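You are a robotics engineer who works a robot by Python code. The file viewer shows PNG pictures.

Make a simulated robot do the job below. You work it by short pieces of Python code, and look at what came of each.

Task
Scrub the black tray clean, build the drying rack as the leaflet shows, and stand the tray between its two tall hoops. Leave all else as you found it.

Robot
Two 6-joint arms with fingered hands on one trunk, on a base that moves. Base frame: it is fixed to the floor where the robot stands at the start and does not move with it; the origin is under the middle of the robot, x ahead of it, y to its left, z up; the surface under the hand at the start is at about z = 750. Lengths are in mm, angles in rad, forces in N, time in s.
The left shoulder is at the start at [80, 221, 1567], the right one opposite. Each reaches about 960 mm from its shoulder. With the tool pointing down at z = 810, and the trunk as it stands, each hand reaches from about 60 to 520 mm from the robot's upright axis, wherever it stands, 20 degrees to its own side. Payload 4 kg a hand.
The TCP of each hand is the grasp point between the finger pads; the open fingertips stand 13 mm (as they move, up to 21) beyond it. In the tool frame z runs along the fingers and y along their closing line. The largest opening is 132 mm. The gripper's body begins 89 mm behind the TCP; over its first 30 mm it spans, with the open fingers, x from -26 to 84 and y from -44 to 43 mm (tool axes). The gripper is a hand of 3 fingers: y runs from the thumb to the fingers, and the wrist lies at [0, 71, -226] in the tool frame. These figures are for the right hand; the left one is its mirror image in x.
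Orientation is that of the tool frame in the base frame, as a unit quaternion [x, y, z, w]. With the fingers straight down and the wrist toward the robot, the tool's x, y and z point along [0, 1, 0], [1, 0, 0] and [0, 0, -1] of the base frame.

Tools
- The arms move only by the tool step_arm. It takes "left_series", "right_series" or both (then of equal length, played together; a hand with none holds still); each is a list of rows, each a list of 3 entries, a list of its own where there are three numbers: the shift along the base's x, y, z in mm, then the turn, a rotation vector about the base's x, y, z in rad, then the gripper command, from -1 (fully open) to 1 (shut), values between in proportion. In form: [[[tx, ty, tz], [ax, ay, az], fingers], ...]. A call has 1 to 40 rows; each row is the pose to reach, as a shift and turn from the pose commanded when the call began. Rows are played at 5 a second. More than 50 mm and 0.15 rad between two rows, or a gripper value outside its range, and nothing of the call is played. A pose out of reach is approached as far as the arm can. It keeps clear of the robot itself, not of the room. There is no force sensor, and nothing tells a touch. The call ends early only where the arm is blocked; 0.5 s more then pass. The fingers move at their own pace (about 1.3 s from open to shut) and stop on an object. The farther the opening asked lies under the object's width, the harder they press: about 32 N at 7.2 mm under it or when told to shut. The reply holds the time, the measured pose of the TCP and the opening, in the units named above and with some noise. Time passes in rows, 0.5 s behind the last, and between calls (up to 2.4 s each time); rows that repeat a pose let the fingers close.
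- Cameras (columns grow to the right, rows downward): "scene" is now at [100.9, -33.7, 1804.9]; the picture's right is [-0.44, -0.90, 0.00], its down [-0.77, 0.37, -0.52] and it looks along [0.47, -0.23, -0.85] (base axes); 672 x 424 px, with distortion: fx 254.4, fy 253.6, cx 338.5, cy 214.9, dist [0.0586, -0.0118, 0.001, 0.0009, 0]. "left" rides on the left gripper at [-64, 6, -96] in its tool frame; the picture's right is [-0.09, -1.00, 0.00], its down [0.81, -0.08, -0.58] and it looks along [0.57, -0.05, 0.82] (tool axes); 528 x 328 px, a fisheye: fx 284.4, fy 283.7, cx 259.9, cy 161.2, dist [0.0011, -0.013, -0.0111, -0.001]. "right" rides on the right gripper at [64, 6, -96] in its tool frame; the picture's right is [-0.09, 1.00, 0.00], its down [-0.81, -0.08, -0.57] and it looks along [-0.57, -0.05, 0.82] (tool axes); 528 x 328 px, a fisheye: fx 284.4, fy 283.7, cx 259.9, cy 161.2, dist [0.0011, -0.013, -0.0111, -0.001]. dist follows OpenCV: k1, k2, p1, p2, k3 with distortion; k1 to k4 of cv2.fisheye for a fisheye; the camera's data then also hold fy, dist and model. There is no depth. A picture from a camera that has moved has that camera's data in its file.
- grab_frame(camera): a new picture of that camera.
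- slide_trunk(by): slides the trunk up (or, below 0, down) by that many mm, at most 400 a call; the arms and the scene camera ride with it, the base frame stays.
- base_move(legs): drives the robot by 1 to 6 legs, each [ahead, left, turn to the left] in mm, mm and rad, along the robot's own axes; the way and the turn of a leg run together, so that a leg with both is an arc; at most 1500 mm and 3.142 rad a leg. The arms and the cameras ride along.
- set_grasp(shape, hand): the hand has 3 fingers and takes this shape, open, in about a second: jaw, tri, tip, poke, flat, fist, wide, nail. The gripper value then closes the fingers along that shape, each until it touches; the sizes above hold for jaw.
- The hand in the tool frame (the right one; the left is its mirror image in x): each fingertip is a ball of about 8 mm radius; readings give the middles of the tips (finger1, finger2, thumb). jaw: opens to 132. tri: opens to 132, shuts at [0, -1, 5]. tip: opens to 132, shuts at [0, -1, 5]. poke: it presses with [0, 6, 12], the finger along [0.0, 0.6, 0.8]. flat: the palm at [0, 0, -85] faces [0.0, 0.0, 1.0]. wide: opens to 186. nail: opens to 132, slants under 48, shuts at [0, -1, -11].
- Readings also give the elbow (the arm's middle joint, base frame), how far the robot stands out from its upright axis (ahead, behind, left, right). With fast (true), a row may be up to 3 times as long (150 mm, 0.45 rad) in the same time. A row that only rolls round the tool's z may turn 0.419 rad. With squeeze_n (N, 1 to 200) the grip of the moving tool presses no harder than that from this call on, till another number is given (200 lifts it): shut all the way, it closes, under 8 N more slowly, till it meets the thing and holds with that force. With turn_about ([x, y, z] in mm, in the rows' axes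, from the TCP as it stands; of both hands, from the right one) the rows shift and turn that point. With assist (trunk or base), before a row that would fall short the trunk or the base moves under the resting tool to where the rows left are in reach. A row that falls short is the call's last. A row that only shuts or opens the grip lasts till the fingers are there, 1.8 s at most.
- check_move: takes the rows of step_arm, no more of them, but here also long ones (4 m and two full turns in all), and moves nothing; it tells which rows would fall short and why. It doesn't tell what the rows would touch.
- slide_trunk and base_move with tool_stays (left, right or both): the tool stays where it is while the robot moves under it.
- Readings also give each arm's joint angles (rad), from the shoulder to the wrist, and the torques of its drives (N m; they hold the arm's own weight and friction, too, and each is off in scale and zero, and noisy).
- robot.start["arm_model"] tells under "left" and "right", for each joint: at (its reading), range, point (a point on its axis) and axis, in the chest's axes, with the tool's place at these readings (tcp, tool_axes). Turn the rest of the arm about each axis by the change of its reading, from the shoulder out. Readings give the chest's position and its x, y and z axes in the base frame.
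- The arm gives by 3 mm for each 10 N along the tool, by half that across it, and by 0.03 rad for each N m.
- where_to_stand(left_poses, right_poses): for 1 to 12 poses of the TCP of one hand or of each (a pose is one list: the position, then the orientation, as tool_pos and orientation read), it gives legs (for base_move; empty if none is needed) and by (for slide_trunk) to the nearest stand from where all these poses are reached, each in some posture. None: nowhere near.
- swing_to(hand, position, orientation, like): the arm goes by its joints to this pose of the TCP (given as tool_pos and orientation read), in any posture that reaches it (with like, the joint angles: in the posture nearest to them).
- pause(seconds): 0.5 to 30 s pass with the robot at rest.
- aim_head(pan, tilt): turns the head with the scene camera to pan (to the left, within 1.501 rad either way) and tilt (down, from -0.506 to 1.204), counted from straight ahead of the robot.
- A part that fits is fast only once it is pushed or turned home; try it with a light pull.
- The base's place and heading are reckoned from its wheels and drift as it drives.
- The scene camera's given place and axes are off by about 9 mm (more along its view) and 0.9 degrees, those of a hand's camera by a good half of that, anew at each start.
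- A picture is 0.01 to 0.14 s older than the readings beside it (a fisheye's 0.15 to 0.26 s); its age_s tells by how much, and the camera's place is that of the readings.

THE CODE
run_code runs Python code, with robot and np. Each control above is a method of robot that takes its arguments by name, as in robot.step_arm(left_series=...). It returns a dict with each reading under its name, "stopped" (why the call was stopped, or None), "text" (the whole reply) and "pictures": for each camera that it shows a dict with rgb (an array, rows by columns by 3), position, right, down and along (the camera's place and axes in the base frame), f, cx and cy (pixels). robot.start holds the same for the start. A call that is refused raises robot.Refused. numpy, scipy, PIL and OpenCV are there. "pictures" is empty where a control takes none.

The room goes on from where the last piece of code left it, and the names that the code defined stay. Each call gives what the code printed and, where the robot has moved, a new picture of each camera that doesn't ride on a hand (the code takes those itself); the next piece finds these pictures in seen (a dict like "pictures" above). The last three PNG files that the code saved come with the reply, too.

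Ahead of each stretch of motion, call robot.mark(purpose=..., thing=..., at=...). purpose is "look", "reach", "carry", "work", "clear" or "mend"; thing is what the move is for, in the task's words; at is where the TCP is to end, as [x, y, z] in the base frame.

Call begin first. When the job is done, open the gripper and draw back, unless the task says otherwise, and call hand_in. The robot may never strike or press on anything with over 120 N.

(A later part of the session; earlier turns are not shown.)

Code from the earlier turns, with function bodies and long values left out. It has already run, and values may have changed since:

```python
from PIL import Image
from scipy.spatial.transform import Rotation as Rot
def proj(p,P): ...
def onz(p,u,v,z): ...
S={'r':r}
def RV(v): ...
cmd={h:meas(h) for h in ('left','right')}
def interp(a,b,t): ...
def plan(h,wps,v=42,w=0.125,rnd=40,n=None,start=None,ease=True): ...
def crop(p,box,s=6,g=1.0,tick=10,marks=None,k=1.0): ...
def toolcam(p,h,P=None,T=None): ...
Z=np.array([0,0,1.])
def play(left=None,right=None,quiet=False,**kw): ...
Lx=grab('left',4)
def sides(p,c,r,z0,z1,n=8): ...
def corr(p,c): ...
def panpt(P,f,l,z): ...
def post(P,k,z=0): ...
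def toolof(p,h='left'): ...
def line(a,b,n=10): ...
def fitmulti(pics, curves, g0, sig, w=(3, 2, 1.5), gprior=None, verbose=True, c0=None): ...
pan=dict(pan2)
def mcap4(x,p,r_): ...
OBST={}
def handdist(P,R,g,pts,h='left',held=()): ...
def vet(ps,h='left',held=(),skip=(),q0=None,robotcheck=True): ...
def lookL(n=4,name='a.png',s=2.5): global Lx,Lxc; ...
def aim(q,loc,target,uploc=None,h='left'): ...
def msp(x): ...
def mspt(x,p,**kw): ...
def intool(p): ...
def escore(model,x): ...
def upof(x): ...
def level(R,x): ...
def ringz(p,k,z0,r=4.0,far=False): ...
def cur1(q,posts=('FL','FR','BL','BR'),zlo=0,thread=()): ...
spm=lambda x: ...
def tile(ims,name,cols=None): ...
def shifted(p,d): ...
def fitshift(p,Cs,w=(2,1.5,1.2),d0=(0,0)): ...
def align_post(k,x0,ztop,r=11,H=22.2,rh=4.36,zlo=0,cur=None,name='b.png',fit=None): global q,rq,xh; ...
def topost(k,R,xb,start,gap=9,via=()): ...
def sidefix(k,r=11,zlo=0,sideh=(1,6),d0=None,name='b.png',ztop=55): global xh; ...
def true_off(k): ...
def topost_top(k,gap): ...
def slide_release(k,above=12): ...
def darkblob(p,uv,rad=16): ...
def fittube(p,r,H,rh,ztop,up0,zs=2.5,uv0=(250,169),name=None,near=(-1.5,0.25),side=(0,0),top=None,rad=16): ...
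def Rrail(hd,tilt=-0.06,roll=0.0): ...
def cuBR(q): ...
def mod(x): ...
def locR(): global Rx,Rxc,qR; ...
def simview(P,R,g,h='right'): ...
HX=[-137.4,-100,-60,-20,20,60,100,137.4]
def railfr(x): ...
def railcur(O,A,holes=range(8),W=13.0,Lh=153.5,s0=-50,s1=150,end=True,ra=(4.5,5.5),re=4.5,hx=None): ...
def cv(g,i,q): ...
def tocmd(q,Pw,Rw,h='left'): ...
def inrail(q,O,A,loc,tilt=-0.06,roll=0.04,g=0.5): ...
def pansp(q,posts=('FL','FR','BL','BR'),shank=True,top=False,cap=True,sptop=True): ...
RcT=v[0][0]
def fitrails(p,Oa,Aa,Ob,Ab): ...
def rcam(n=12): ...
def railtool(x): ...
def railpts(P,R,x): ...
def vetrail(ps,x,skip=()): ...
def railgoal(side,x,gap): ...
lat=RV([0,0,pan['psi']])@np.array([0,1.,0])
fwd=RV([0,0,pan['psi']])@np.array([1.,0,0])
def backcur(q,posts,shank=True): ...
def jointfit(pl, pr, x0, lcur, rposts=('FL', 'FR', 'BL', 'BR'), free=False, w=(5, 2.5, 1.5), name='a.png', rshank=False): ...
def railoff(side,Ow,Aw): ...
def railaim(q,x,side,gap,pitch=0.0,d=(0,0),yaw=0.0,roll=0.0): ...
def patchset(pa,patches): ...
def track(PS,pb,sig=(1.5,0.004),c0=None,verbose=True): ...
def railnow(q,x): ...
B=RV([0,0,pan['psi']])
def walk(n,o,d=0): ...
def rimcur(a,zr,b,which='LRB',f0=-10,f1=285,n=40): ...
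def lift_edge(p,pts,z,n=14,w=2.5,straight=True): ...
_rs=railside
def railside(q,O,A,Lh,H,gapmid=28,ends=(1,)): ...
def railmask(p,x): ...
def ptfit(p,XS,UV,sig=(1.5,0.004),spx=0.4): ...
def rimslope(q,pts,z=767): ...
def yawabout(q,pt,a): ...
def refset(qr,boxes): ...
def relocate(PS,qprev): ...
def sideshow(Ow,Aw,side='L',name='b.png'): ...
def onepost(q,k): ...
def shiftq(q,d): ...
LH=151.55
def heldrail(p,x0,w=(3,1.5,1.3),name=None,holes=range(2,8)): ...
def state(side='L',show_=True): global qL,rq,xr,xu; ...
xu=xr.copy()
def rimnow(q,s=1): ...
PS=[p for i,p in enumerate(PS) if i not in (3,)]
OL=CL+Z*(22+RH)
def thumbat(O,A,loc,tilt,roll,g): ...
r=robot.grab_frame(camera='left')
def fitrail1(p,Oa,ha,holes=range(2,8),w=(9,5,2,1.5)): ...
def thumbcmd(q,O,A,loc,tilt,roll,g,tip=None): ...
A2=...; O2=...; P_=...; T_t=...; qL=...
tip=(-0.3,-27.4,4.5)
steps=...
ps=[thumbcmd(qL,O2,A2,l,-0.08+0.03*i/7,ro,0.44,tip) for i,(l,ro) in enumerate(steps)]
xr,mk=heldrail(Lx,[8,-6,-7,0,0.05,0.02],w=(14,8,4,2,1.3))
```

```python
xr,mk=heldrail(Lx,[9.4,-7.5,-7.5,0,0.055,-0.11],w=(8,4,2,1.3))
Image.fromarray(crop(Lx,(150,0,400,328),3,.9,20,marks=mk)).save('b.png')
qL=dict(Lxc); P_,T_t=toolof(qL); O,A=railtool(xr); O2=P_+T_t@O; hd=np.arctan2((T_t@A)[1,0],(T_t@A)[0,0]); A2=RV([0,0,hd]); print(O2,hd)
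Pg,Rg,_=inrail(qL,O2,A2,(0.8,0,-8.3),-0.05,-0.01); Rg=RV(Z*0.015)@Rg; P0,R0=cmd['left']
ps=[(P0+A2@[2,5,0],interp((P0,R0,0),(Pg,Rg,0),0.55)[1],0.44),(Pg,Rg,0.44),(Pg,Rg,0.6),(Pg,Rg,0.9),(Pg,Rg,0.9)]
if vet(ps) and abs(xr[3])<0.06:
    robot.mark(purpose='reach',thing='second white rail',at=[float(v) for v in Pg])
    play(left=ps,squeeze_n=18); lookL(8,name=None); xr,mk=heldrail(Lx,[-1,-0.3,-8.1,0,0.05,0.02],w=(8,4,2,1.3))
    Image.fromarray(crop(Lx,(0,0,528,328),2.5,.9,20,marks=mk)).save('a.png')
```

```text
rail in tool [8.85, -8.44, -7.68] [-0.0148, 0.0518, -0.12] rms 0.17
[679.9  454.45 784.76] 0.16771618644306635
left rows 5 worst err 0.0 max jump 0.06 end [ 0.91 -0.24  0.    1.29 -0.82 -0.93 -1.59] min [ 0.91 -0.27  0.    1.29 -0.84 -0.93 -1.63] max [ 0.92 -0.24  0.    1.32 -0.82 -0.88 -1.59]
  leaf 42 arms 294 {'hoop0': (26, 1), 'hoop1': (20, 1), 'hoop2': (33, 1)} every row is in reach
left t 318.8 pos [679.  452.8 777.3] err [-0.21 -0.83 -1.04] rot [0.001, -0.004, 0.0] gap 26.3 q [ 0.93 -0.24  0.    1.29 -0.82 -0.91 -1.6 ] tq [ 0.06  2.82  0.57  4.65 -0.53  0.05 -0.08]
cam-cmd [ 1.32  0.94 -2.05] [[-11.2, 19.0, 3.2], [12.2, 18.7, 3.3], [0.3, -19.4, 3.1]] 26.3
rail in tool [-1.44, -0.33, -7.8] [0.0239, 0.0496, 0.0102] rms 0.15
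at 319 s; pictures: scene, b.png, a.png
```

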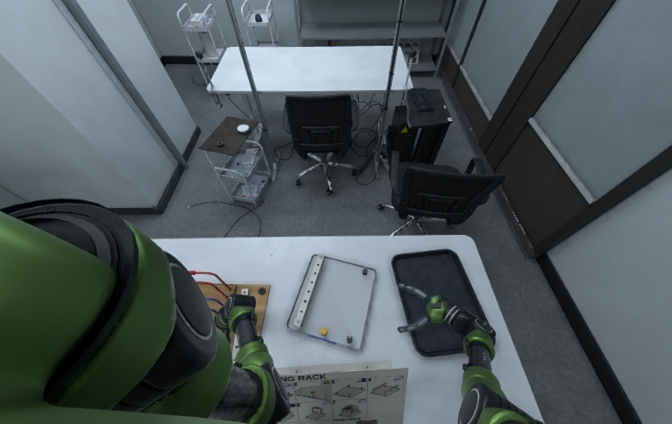

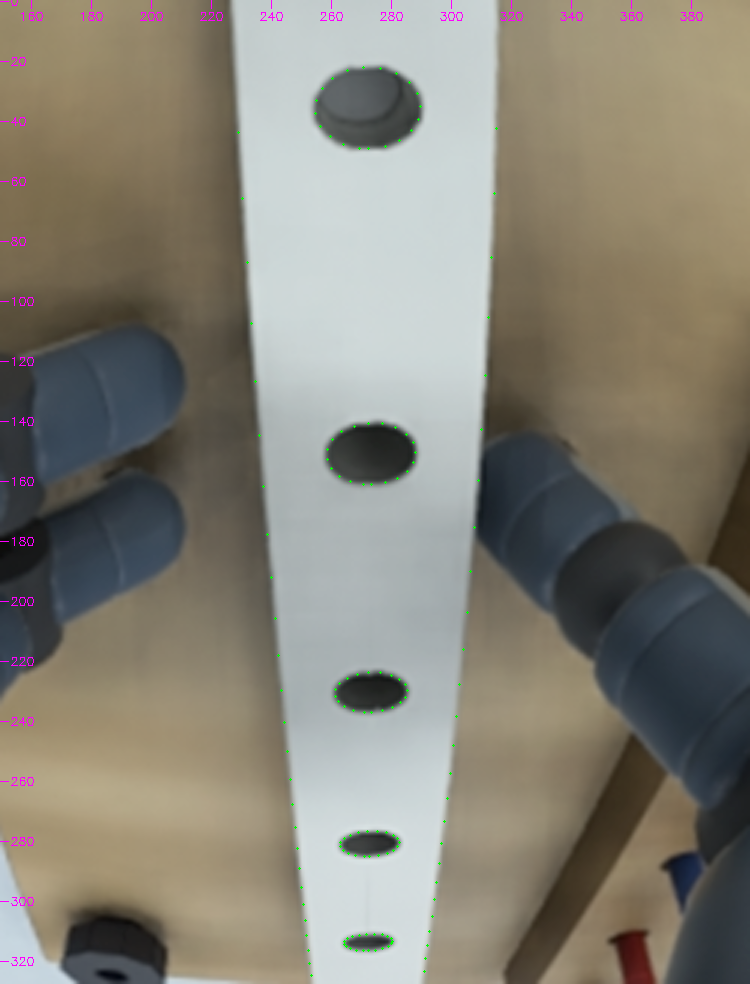

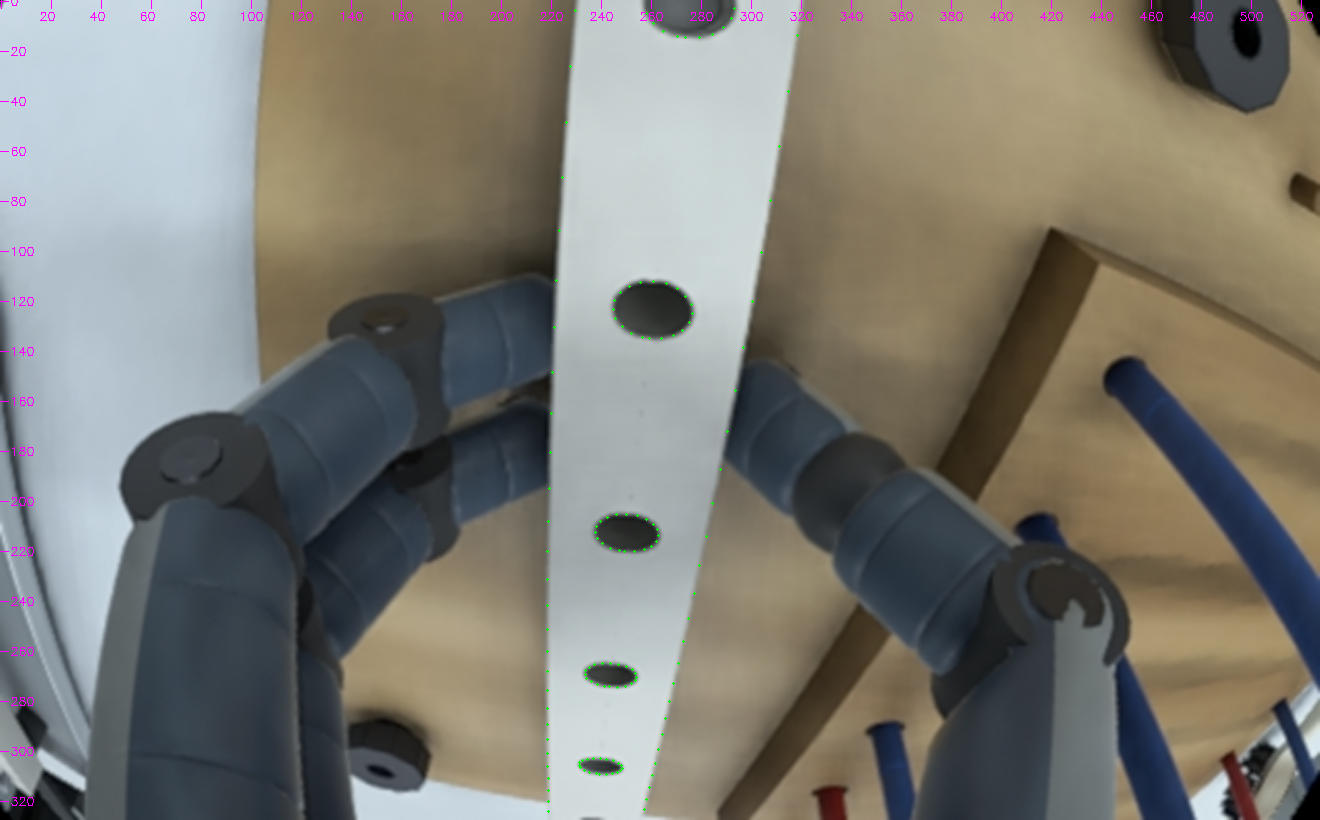

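```python
RH=23.8
Pg,Rg=railgoal('R',xr,8); Rg=RV(lat*0.008)@Rg; Pg=Pg-np.array([0.5,1.0,-1.0]); P0,R0=cmd['left']
ps=[(P0+Z*5,R0,0.9)]+plan('left',[(P0+Z*40,R0),(np.array([790,420,848.]),Rrail(0.03,-0.05,0)),(np.array([850,270,864.]),Rrail(-0.12,-0.05,0)),(Pg+Z*16+lat*40,Rg),(Pg+Z*4+lat*5,Rg),(Pg,Rg)],rnd=35,v=42,start=(P0+Z*5,R0,0.9))
ok=vet(ps); vetrail(ps,xr)
print([int(railpts(p[0],p[1],xr)[:,2].min()) for p in ps])
if ok:
    robot.mark(purpose='carry',thing='second white rail',at=[float(v) for v in railgoal('R',xr,-36.5)[0]])
    play(left=ps); lookL(16,name=None); xr,mk=heldrail(Lx,xr,w=(8,4,2,1.3))
    cs_=rimcur(147.5,8.5,300)+railcur(OL,B,W=12.95,Lh=LH,ra=(4.2,5.25),re=4.2,s0=-150,s1=150)
    Image.fromarray(crop(Lx,(0,0,528,328),3.5,.9,20,marks=list(mk)+[u for C in cs_+backcur(Lxc,['BL']) for u in proj(Lxc,C)])).save('a.png')
    rq=sideshow(*railnow(Lxc,xr),side='R'); railoff('R',*railnow(Lxc,xr))
```

```text
left rows 16 worst err 0.0 max jump 0.13 end [-0.55  0.21  0.    1.02 -0.5  -1.68 -0.9 ] min [-0.55 -0.28  0.    1.02 -0.81 -1.71 -1.67] max [ 0.91  0.21  0.    1.48 -0.5  -0.94 -0.9 ]
  leaf 51 arms 94 {'hoop0': (33, 0), 'hoop1': (28, 0), 'hoop2': (33, 0)} every row is in reach
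  rail: leaf 152 {'postFL': 28, 'postFR': 14, 'postBL': 27, 'postBR': 12}
[765, 787, 809, 819, 829, 834, 838, 843, 845, 844, 843, 842, 840, 838, 830, 823]
left t 322.7 pos [814.   13.1 839.9] err [ 1.71  1.12 -1.96] rot [-0.002, -0.003, 0.005] gap 25.4 q [-0.55  0.19  0.    1.03 -0.5  -1.68 -0.9 ] tq [ 0.27  9.15  0.58  4.74 -0.4  -0.29 -0.1 ]
cam-cmd [ 1.61  1.85 -2.66] [[-12.2, 19.2, 5.5], [11.6, 19.1, 5.0], [-0.6, -17.6, 2.1]] 25.4
rail in tool [-1.23, 0.09, -7.46] [0.05, 0.0531, 0.0119] rms 0.21
FR hole bottom - post top (fwd,left,up) [1.07 0.91 6.32]
BR hole bottom - post top (fwd,left,up) [1.16 1.53 5.71]
roll,pitch,yaw [0.0248, 0.0023, 0.0022]
at 323 s; pictures: scene, a.png, b.png
```

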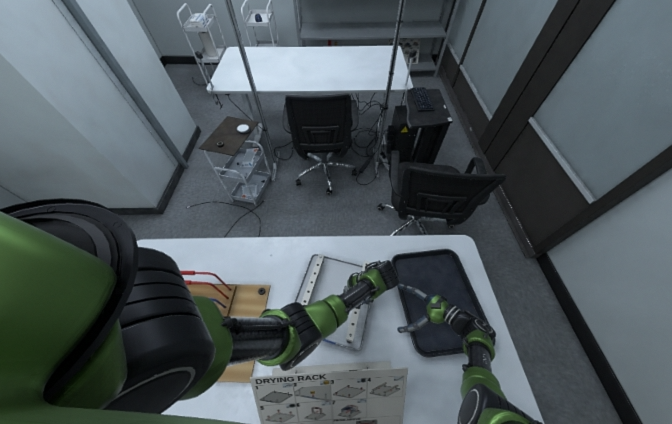

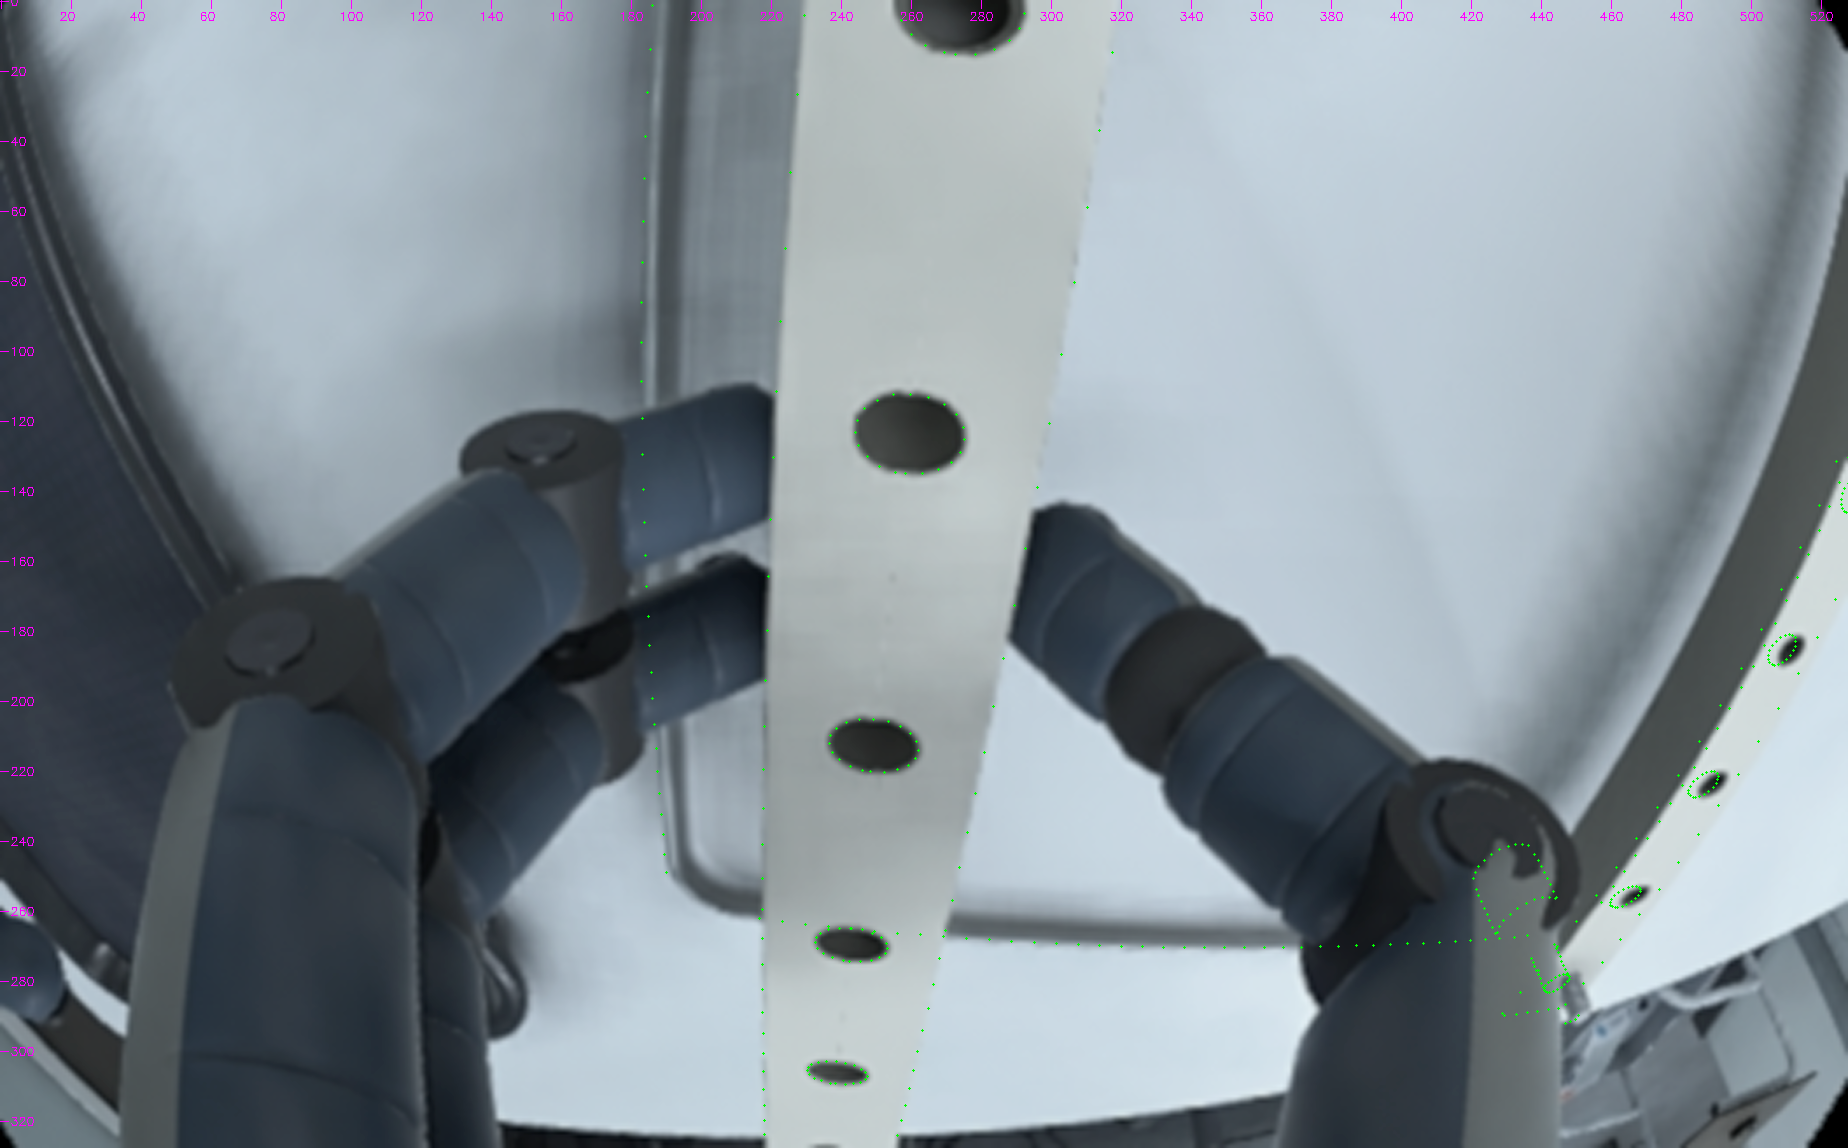

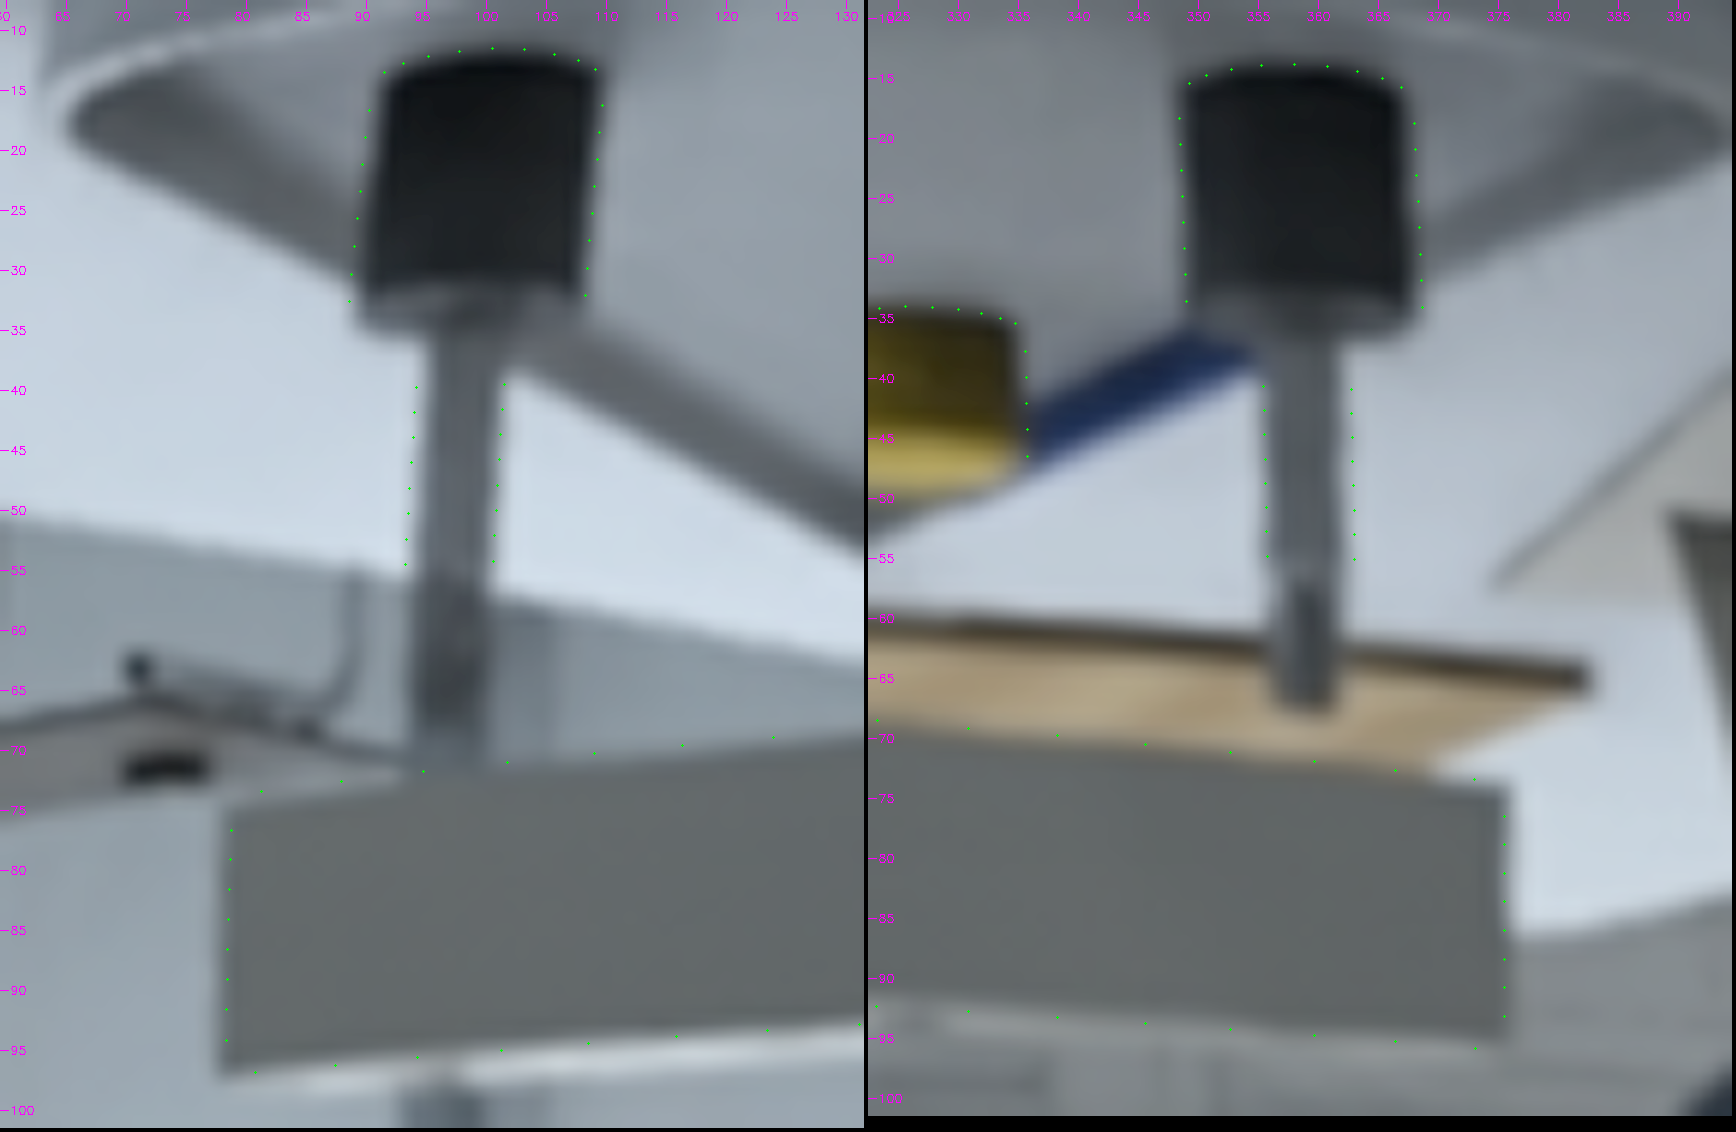

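```python
def railside(q,O,A,Lh,H,gapmid=28,ends=(1,-1)):
    o=_rs(q,O,A,Lh,H,gapmid); return [o[0],o[2]]+[O+line([s*Lh,-12.95,-H+3],[s*Lh,-12.95,-3],12)@A.T for s in ends]
_pansp=pansp
def pansp(q,posts=('FL','FR','BL','BR'),shank=True,top=False,cap=True,sptop=True):
    o=_pansp(q,posts,shank=False,cap=cap)
    if shank:
        for k in posts:
            if k[1]=='R' and RFREE: c=post(pan,k); o+=sides(q,c,3.7,c[2]+30,c[2]+45,14)
    return o
RFREE=True
hl=lambda i:OL+B@np.array([HX[i],0,0])
def lcurR(q):
    a=np.linspace(0,6.1,14)
    o=[line(panpt(pan,75,-147.4,8.5),panpt(pan,128,-147.4,8.5),24),line(panpt(pan,222,-147.4,8.5),panpt(pan,268,-147.4,8.5),14)]
    o+=[OL+np.c_[HX[i]+4.0*np.cos(a),5.0*np.sin(a),0*a]@B.T for i in (4,5,6)]+[line(OL+B@[-15,-12.95,0],OL+B@[112,-12.95,0],24)]
    return o
q1=ptfit(Lxc,[hl(4),hl(5),hl(6),panpt(pan,100,-147.4,8.5)],[(511.3,185.2),(488.5,223.6),(466.8,255.7),(188.6,proj(Lxc,panpt(pan,100,-147.4,8.5))[0,1])]); q1['cmd']=Lxc['cmd']
rq=rcam(16)
xr_,qL,Ow,Aw,xx=jointfit(q1,rq,xr,lcurR,free=True,w=(2.2,1.5,1.3),rshank=True,name=None); railoff('R',*railnow(qL,xr_)); print(xx[12:18])
tile([crop(qL,(150,0,230,270),6,.9,10,marks=[u for C in lcurR(qL) for u in proj(qL,C)]),crop(qL,(440,120,528,300),9,.9,10,marks=[u for C in lcurR(qL) for u in proj(qL,C)])],'a.png',2)
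qr=corr(rq,xx[12:18]); mk=[u for C in railside(qr,Ow,Aw,xx[18],xx[19])+pansp(qr) for u in proj(qr,C)]
tile([crop(qr,(65,5,130,105),11,.8,5,marks=mk),crop(qr,(325,5,390,105),11,.8,5,marks=mk)],'b.png',2)
```

```text
ptfit [-0.11, -2.0, -0.14] [-0.0027, 0.001, -0.0023] [-0.2, 0.1, 0.3, -0.0, -0.3, -0.0, -0.1, -0.0]
rms 0.3 n [146, 98, 232] rail [-1.21, 0.1, -7.44] [0.0532, 0.0532, 0.0116] corrL [-0.46, 0.26, -0.17] [-0.0011, -0.002, -0.0008] L,H [151.67, 23.02]
FR hole bottom - post top (fwd,left,up) [ 1.06 -1.02  5.83]
BR hole bottom - post top (fwd,left,up) [ 1.15 -1.2   5.74]
roll,pitch,yaw [0.0246, 0.0003, -0.0006]
[-0.3  -0.89  0.22  0.    0.   -0.  ]
at 323 s; pictures: a.png, b.png
```

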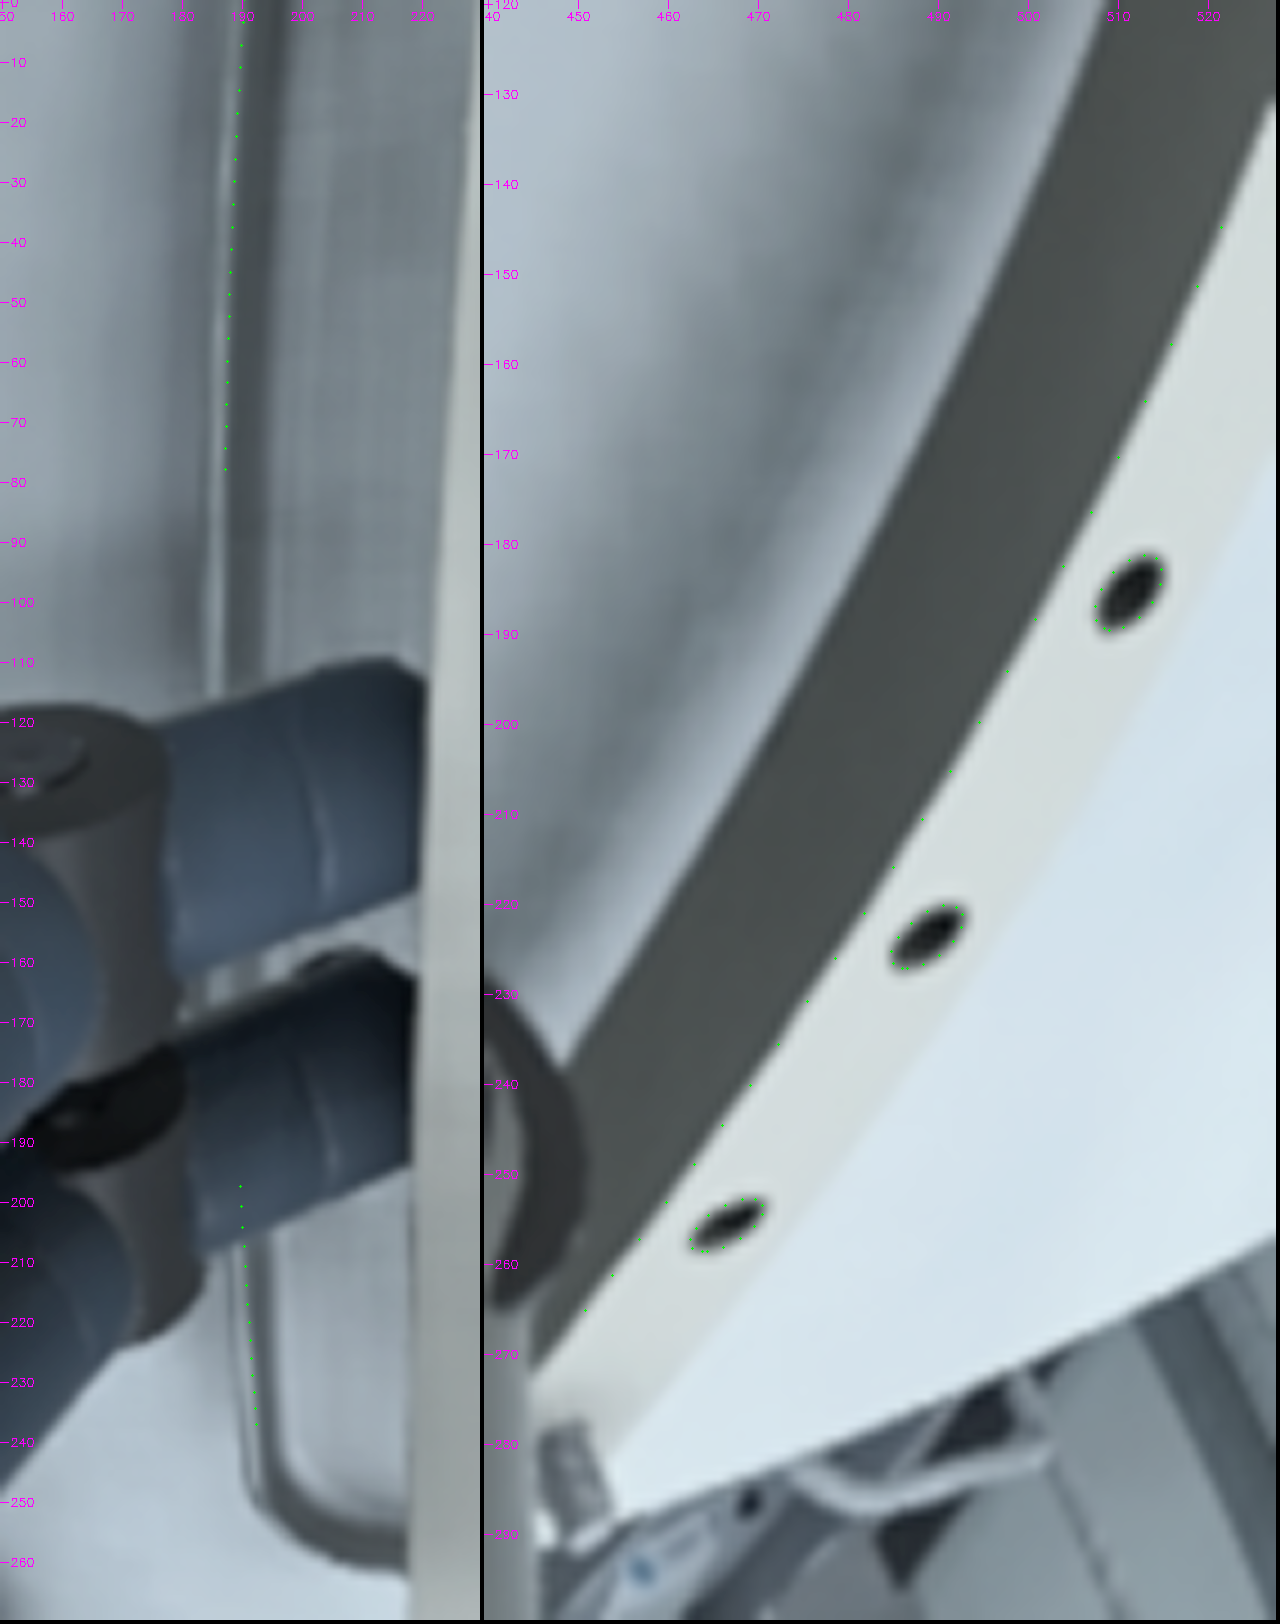

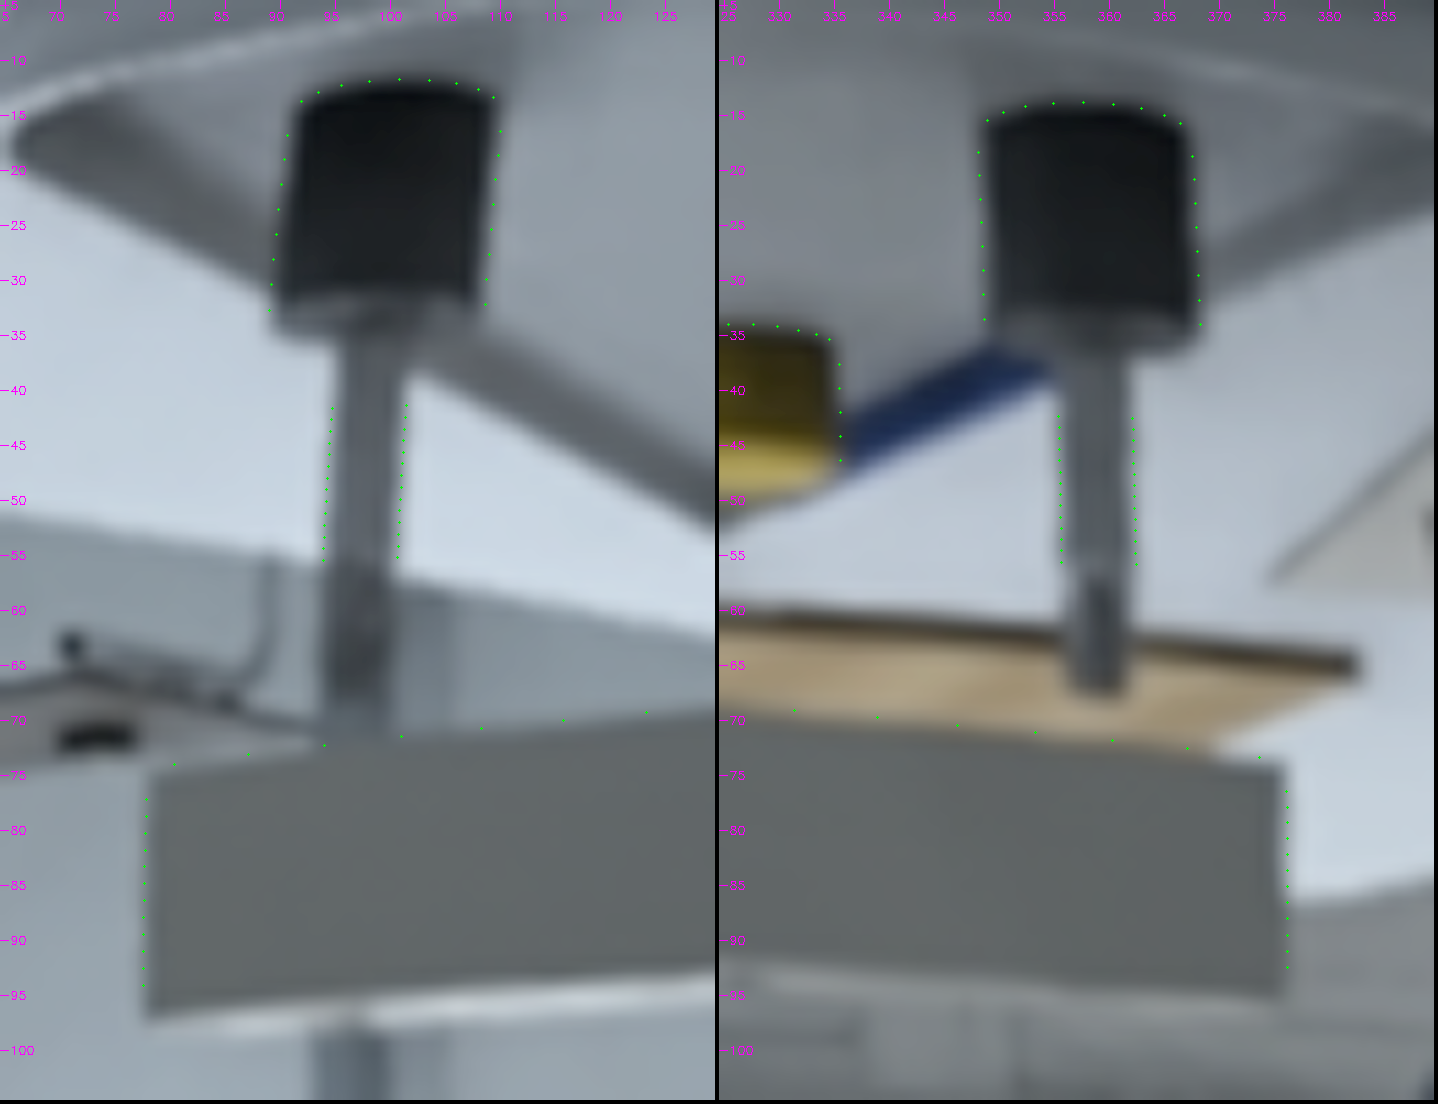

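```python
RH=23.3; LH=151.65; RcT=corr(RcT,xx[12:18]); qL['cmd']=Lxc['cmd']; xr=xr_
def stateR(show_=False):
    global qL,xr,xu,rq
    qprev=qL; lookL(12,name=None); dP=cmd['left'][0]-qprev['cmd'][0]; dR=cmd['left'][1]@qprev['cmd'][1].T; P_,T_t=toolof(qprev)
    p=toolcam(Lx,'left',P_+dP,dR@T_t); p,c=track(PS,p,sig=(2,0.006),verbose=False); xr,_=heldrail(Lx,xr,w=(4,2,1.3)); rq=rcam(12)
    xr,qL,Ow,Aw,xx=jointfit(p,rq,xr,lcurR,w=(1.8,1.3),rshank=True,name=None); qL['cmd']=Lxc['cmd']; xu=xr.copy(); xu[3]-=0.008; railoff('R',*railnow(qL,xu))
    if show_: sideshow(Ow,Aw,side='R')
PS=patchset(qL,[(183,10,200,100,767),(186,210,212,264,767),(505,178,518,192,804),(482,217,495,230,804),(460,249,474,262,804),(280,258,360,275,767),(20,60,45,130,772),(490,100,505,160,782)])
xu=xr.copy(); xu[3]-=0.008
Pg,Rg=railaim(qL,xu,'R',3.8,0.011); print('step',B.T@(Pg-cmd['left'][0]),B.T@Rot.from_matrix(Rg@cmd['left'][1].T).as_rotvec()*1000)
play(left=[(Pg,Rg,0.9)]); stateR()
```

```text
step [-0.93  1.57 -2.49] [-16.58  10.75   0.52]
left t 323.5 pos [810.7  14.8 836.8] err [-0.98  1.1  -2.57] rot [-0.0, -0.002, 0.004] gap 25.4 q [-0.53  0.19  0.    1.03 -0.49 -1.67 -0.91] tq [ 0.23  9.42  0.55  4.58 -0.38 -0.3  -0.1 ]
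cam-cmd [ 0.7   1.78 -2.79] [[-12.2, 19.2, 5.5], [11.6, 19.1, 5.0], [-0.6, -17.6, 2.1]] 25.4
rail in tool [-1.28, 0.1, -7.53] [0.0509, 0.053, 0.0122] rms 0.2
rms 0.29 n [145, 100, 232] rail [-1.27, 0.11, -7.53] [0.049, 0.0527, 0.0123] corrL [0.1, 0.01, -0.1] [0.0, -0.0002, 0.0004] L,H [151.67, 23.3]
FR hole bottom - post top (fwd,left,up) [-0.42  0.21  5.57]
BR hole bottom - post top (fwd,left,up) [-0.34 -0.19  3.26]
roll,pitch,yaw [-0.0008, 0.0084, -0.0015]
at 323 s; pictures: scene
```

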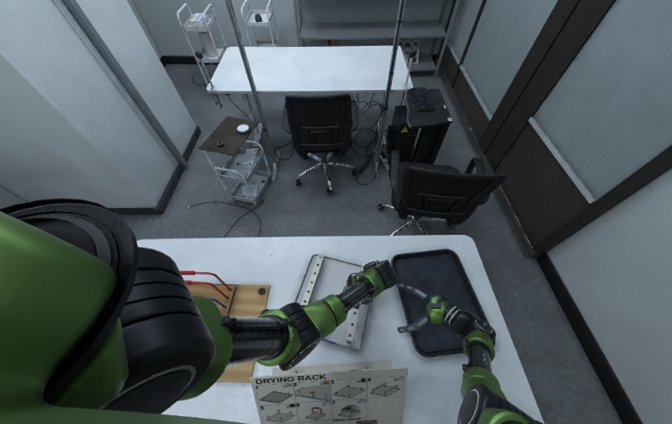

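```python
P0,R0=cmd['left']; P1=P0+fwd*0.3+lat*0.1
robot.mark(purpose='work',thing='second white rail onto right posts',at=[float(v) for v in P1-Z*41])
play(left=[(P1-Z*d,R0,0.9) for d in (1.5,3,4.5,6,8)]); stateR(True)
```

```text
left t 324.8 pos [812.   15.  829.6] err [ 0.01  1.26 -1.77] rot [-0.003, -0.002, 0.002] gap 25.4 q [-0.53  0.2   0.    0.99 -0.49 -1.64 -0.9 ] tq [-0.07  9.06  0.53  4.2  -0.48 -0.42 -0.07]
cam-cmd [ 0.22  1.57 -2.63] [[-12.2, 19.2, 5.5], [11.6, 19.1, 5.0], [-0.6, -17.6, 2.1]] 25.4
rail in tool [-1.16, 0.11, -7.42] [0.0566, 0.0478, 0.0137] rms 0.23
rms 0.39 n [146, 100, 228] rail [-1.13, 0.11, -7.37] [0.0478, 0.0482, 0.014] corrL [-0.15, 0.05, -0.42] [0.0005, -0.0018, -0.0003] L,H [151.69, 23.31]
FR hole bottom - post top (fwd,left,up) [-0.68  0.58 -0.89]
BR hole bottom - post top (fwd,left,up) [-0.63 -0.24 -5.27]
roll,pitch,yaw [-0.0084, 0.016, -0.0029]
at 325 s; pictures: scene, b.png
```

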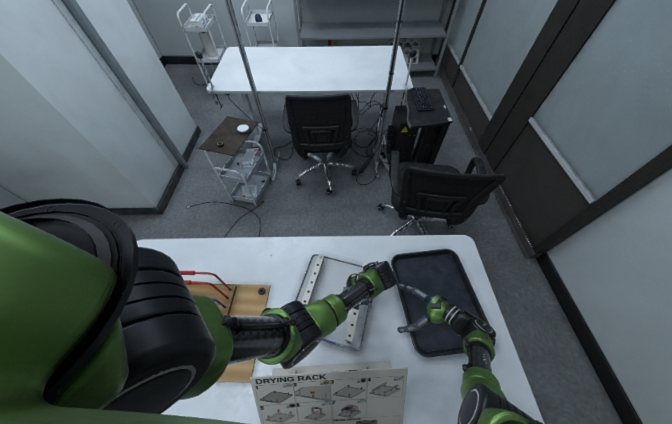

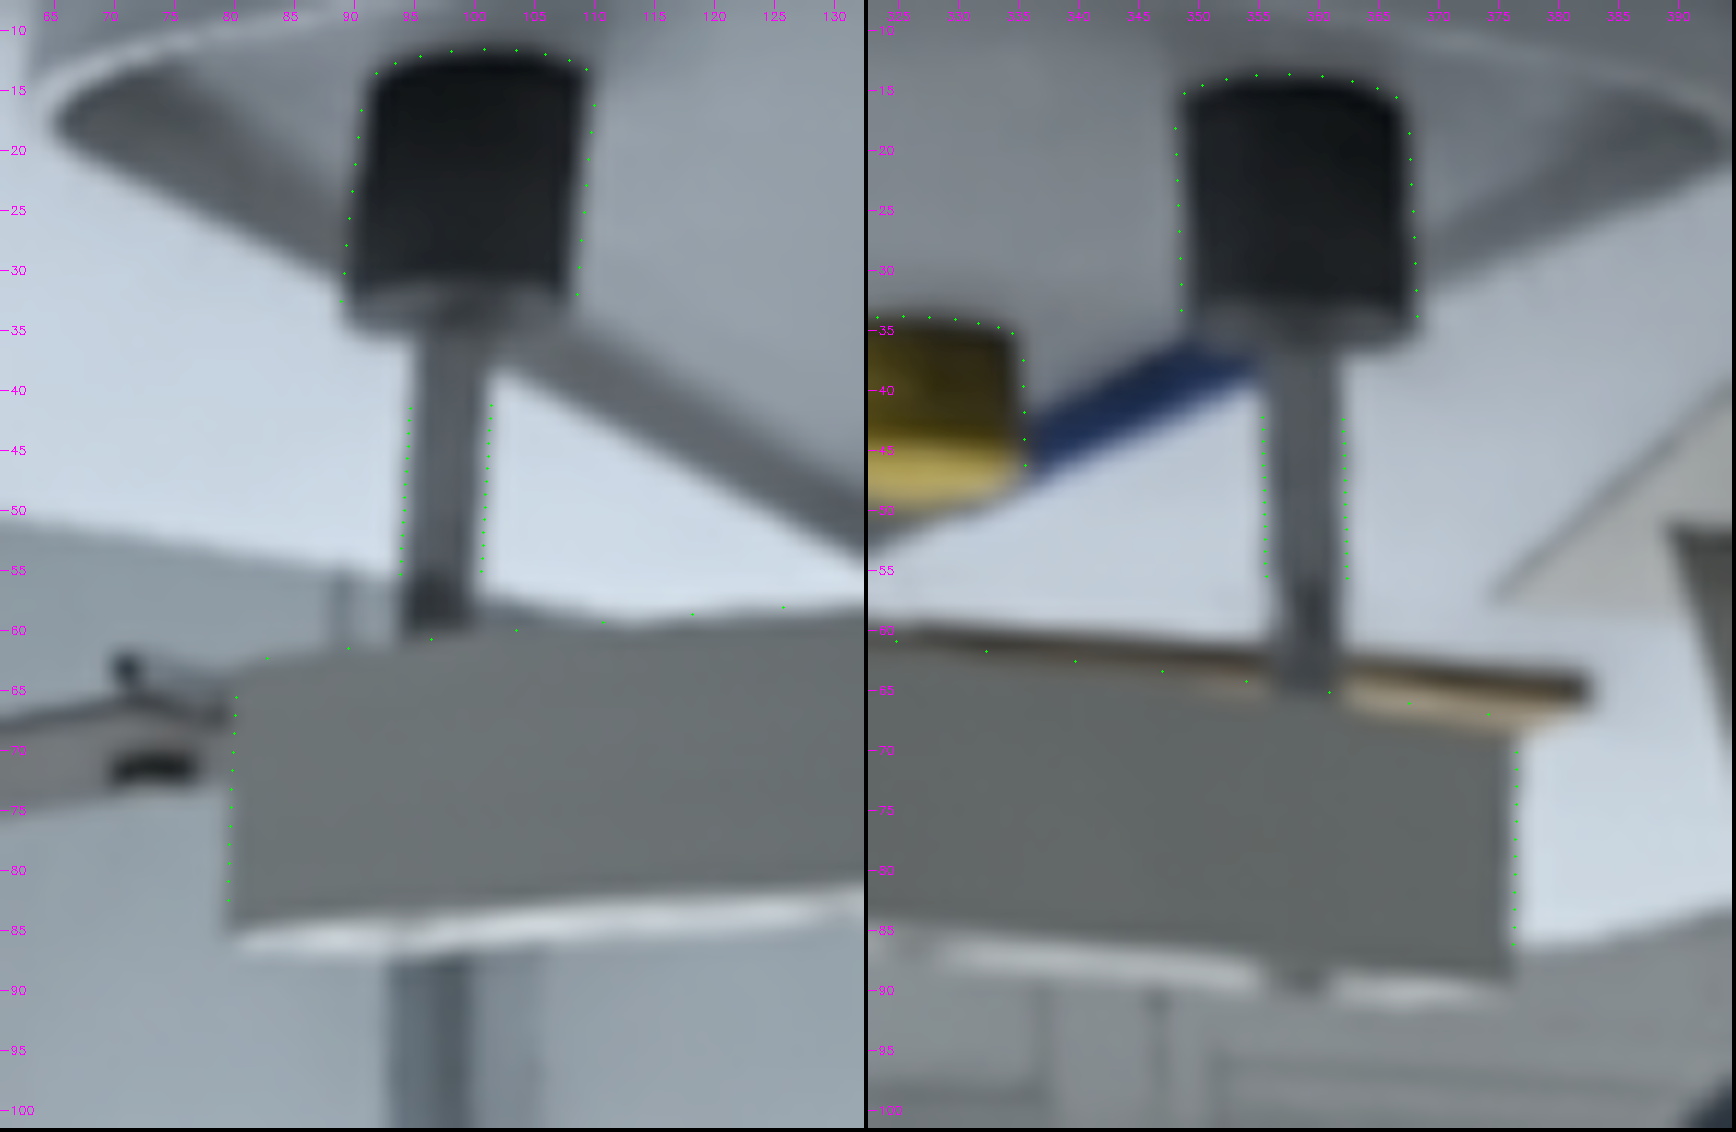

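```python
P0,R0=cmd['left']; P1=P0+fwd*0.85-lat*0.3; R1=RV(Z*0.003)@R0
play(left=[(P1,R1,0.9),(P1-Z*0.5,R1,0.9)]); stateR(False)
```

```text
left t 325.3 pos [812.2  14.8 829.3] err [-0.57  1.52 -1.57] rot [-0.0, 0.0, 0.001] gap 25.4 q [-0.53  0.2   0.    0.99 -0.49 -1.64 -0.9 ] tq [-0.11  9.29  0.6   4.47 -0.5  -0.3  -0.04]
cam-cmd [-0.3   1.78 -2.46] [[-12.2, 19.2, 5.5], [11.6, 19.1, 5.0], [-0.6, -17.6, 2.1]] 25.4
rail in tool [-1.21, 0.12, -7.45] [0.0546, 0.0534, 0.0135] rms 0.25
rms 0.43 n [146, 100, 226] rail [-1.14, 0.12, -7.33] [0.0554, 0.0548, 0.0134] corrL [-0.37, -0.27, -0.77] [0.0018, -0.0031, -0.0001] L,H [151.68, 23.33]
FR hole bottom - post top (fwd,left,up) [-0.73  0.5  -3.72]
BR hole bottom - post top (fwd,left,up) [-0.65 -0.17 -6.29]
roll,pitch,yaw [0.0001, 0.0094, -0.0024]
at 325 s; pictures: scene
```

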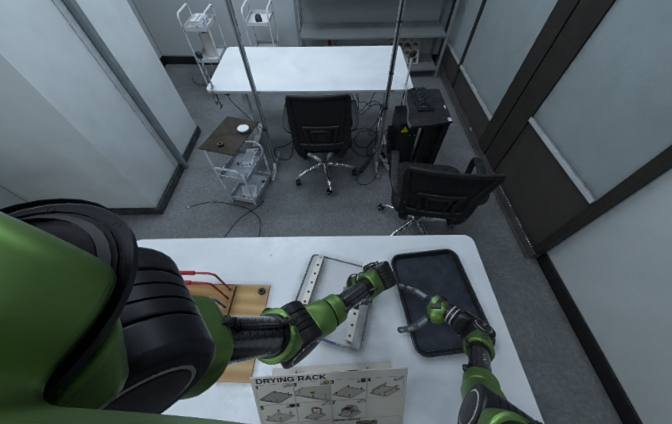

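```python
P0,R0=cmd['left']; P1=P0+fwd*0.8-lat*0.15; R1=RV(Z*0.002-lat*0.003)@R0
play(left=[(P1-Z*d,R1,0.9) for d in (2,4.5,7,9,11,13)]); stateR(True)
```

```text
left t 326.9 pos [813.   14.1 820.5] err [-0.52  1.12  2.63] rot [-0.001, -0.007, -0.001] gap 25.6 q [-0.53  0.23  0.    0.92 -0.49 -1.61 -0.87] tq [ 0.63  8.45  0.54  3.17 -0.6   1.01  0.3 ]
cam-cmd [1.86 0.46 1.91] [[-12.3, 18.1, 4.3], [11.8, 19.5, 3.6], [-0.2, -19.1, 3.4]] 25.6
rail in tool [-1.58, -0.53, -8.13] [0.0351, 0.0592, 0.012] rms 0.25
rms 0.37 n [145, 89, 203] rail [-1.57, -0.55, -8.13] [0.024, 0.0589, 0.0124] corrL [-0.37, -0.03, -0.51] [0.0012, -0.0024, -0.0007] L,H [151.72, 23.31]
FR hole bottom - post top (fwd,left,up) [  0.44  -0.07 -12.8 ]
BR hole bottom - post top (fwd,left,up) [  0.53  -0.48 -12.72]
roll,pitch,yaw [-0.0287, -0.0003, -0.0015]
at 327 s; pictures: scene, b.png
```

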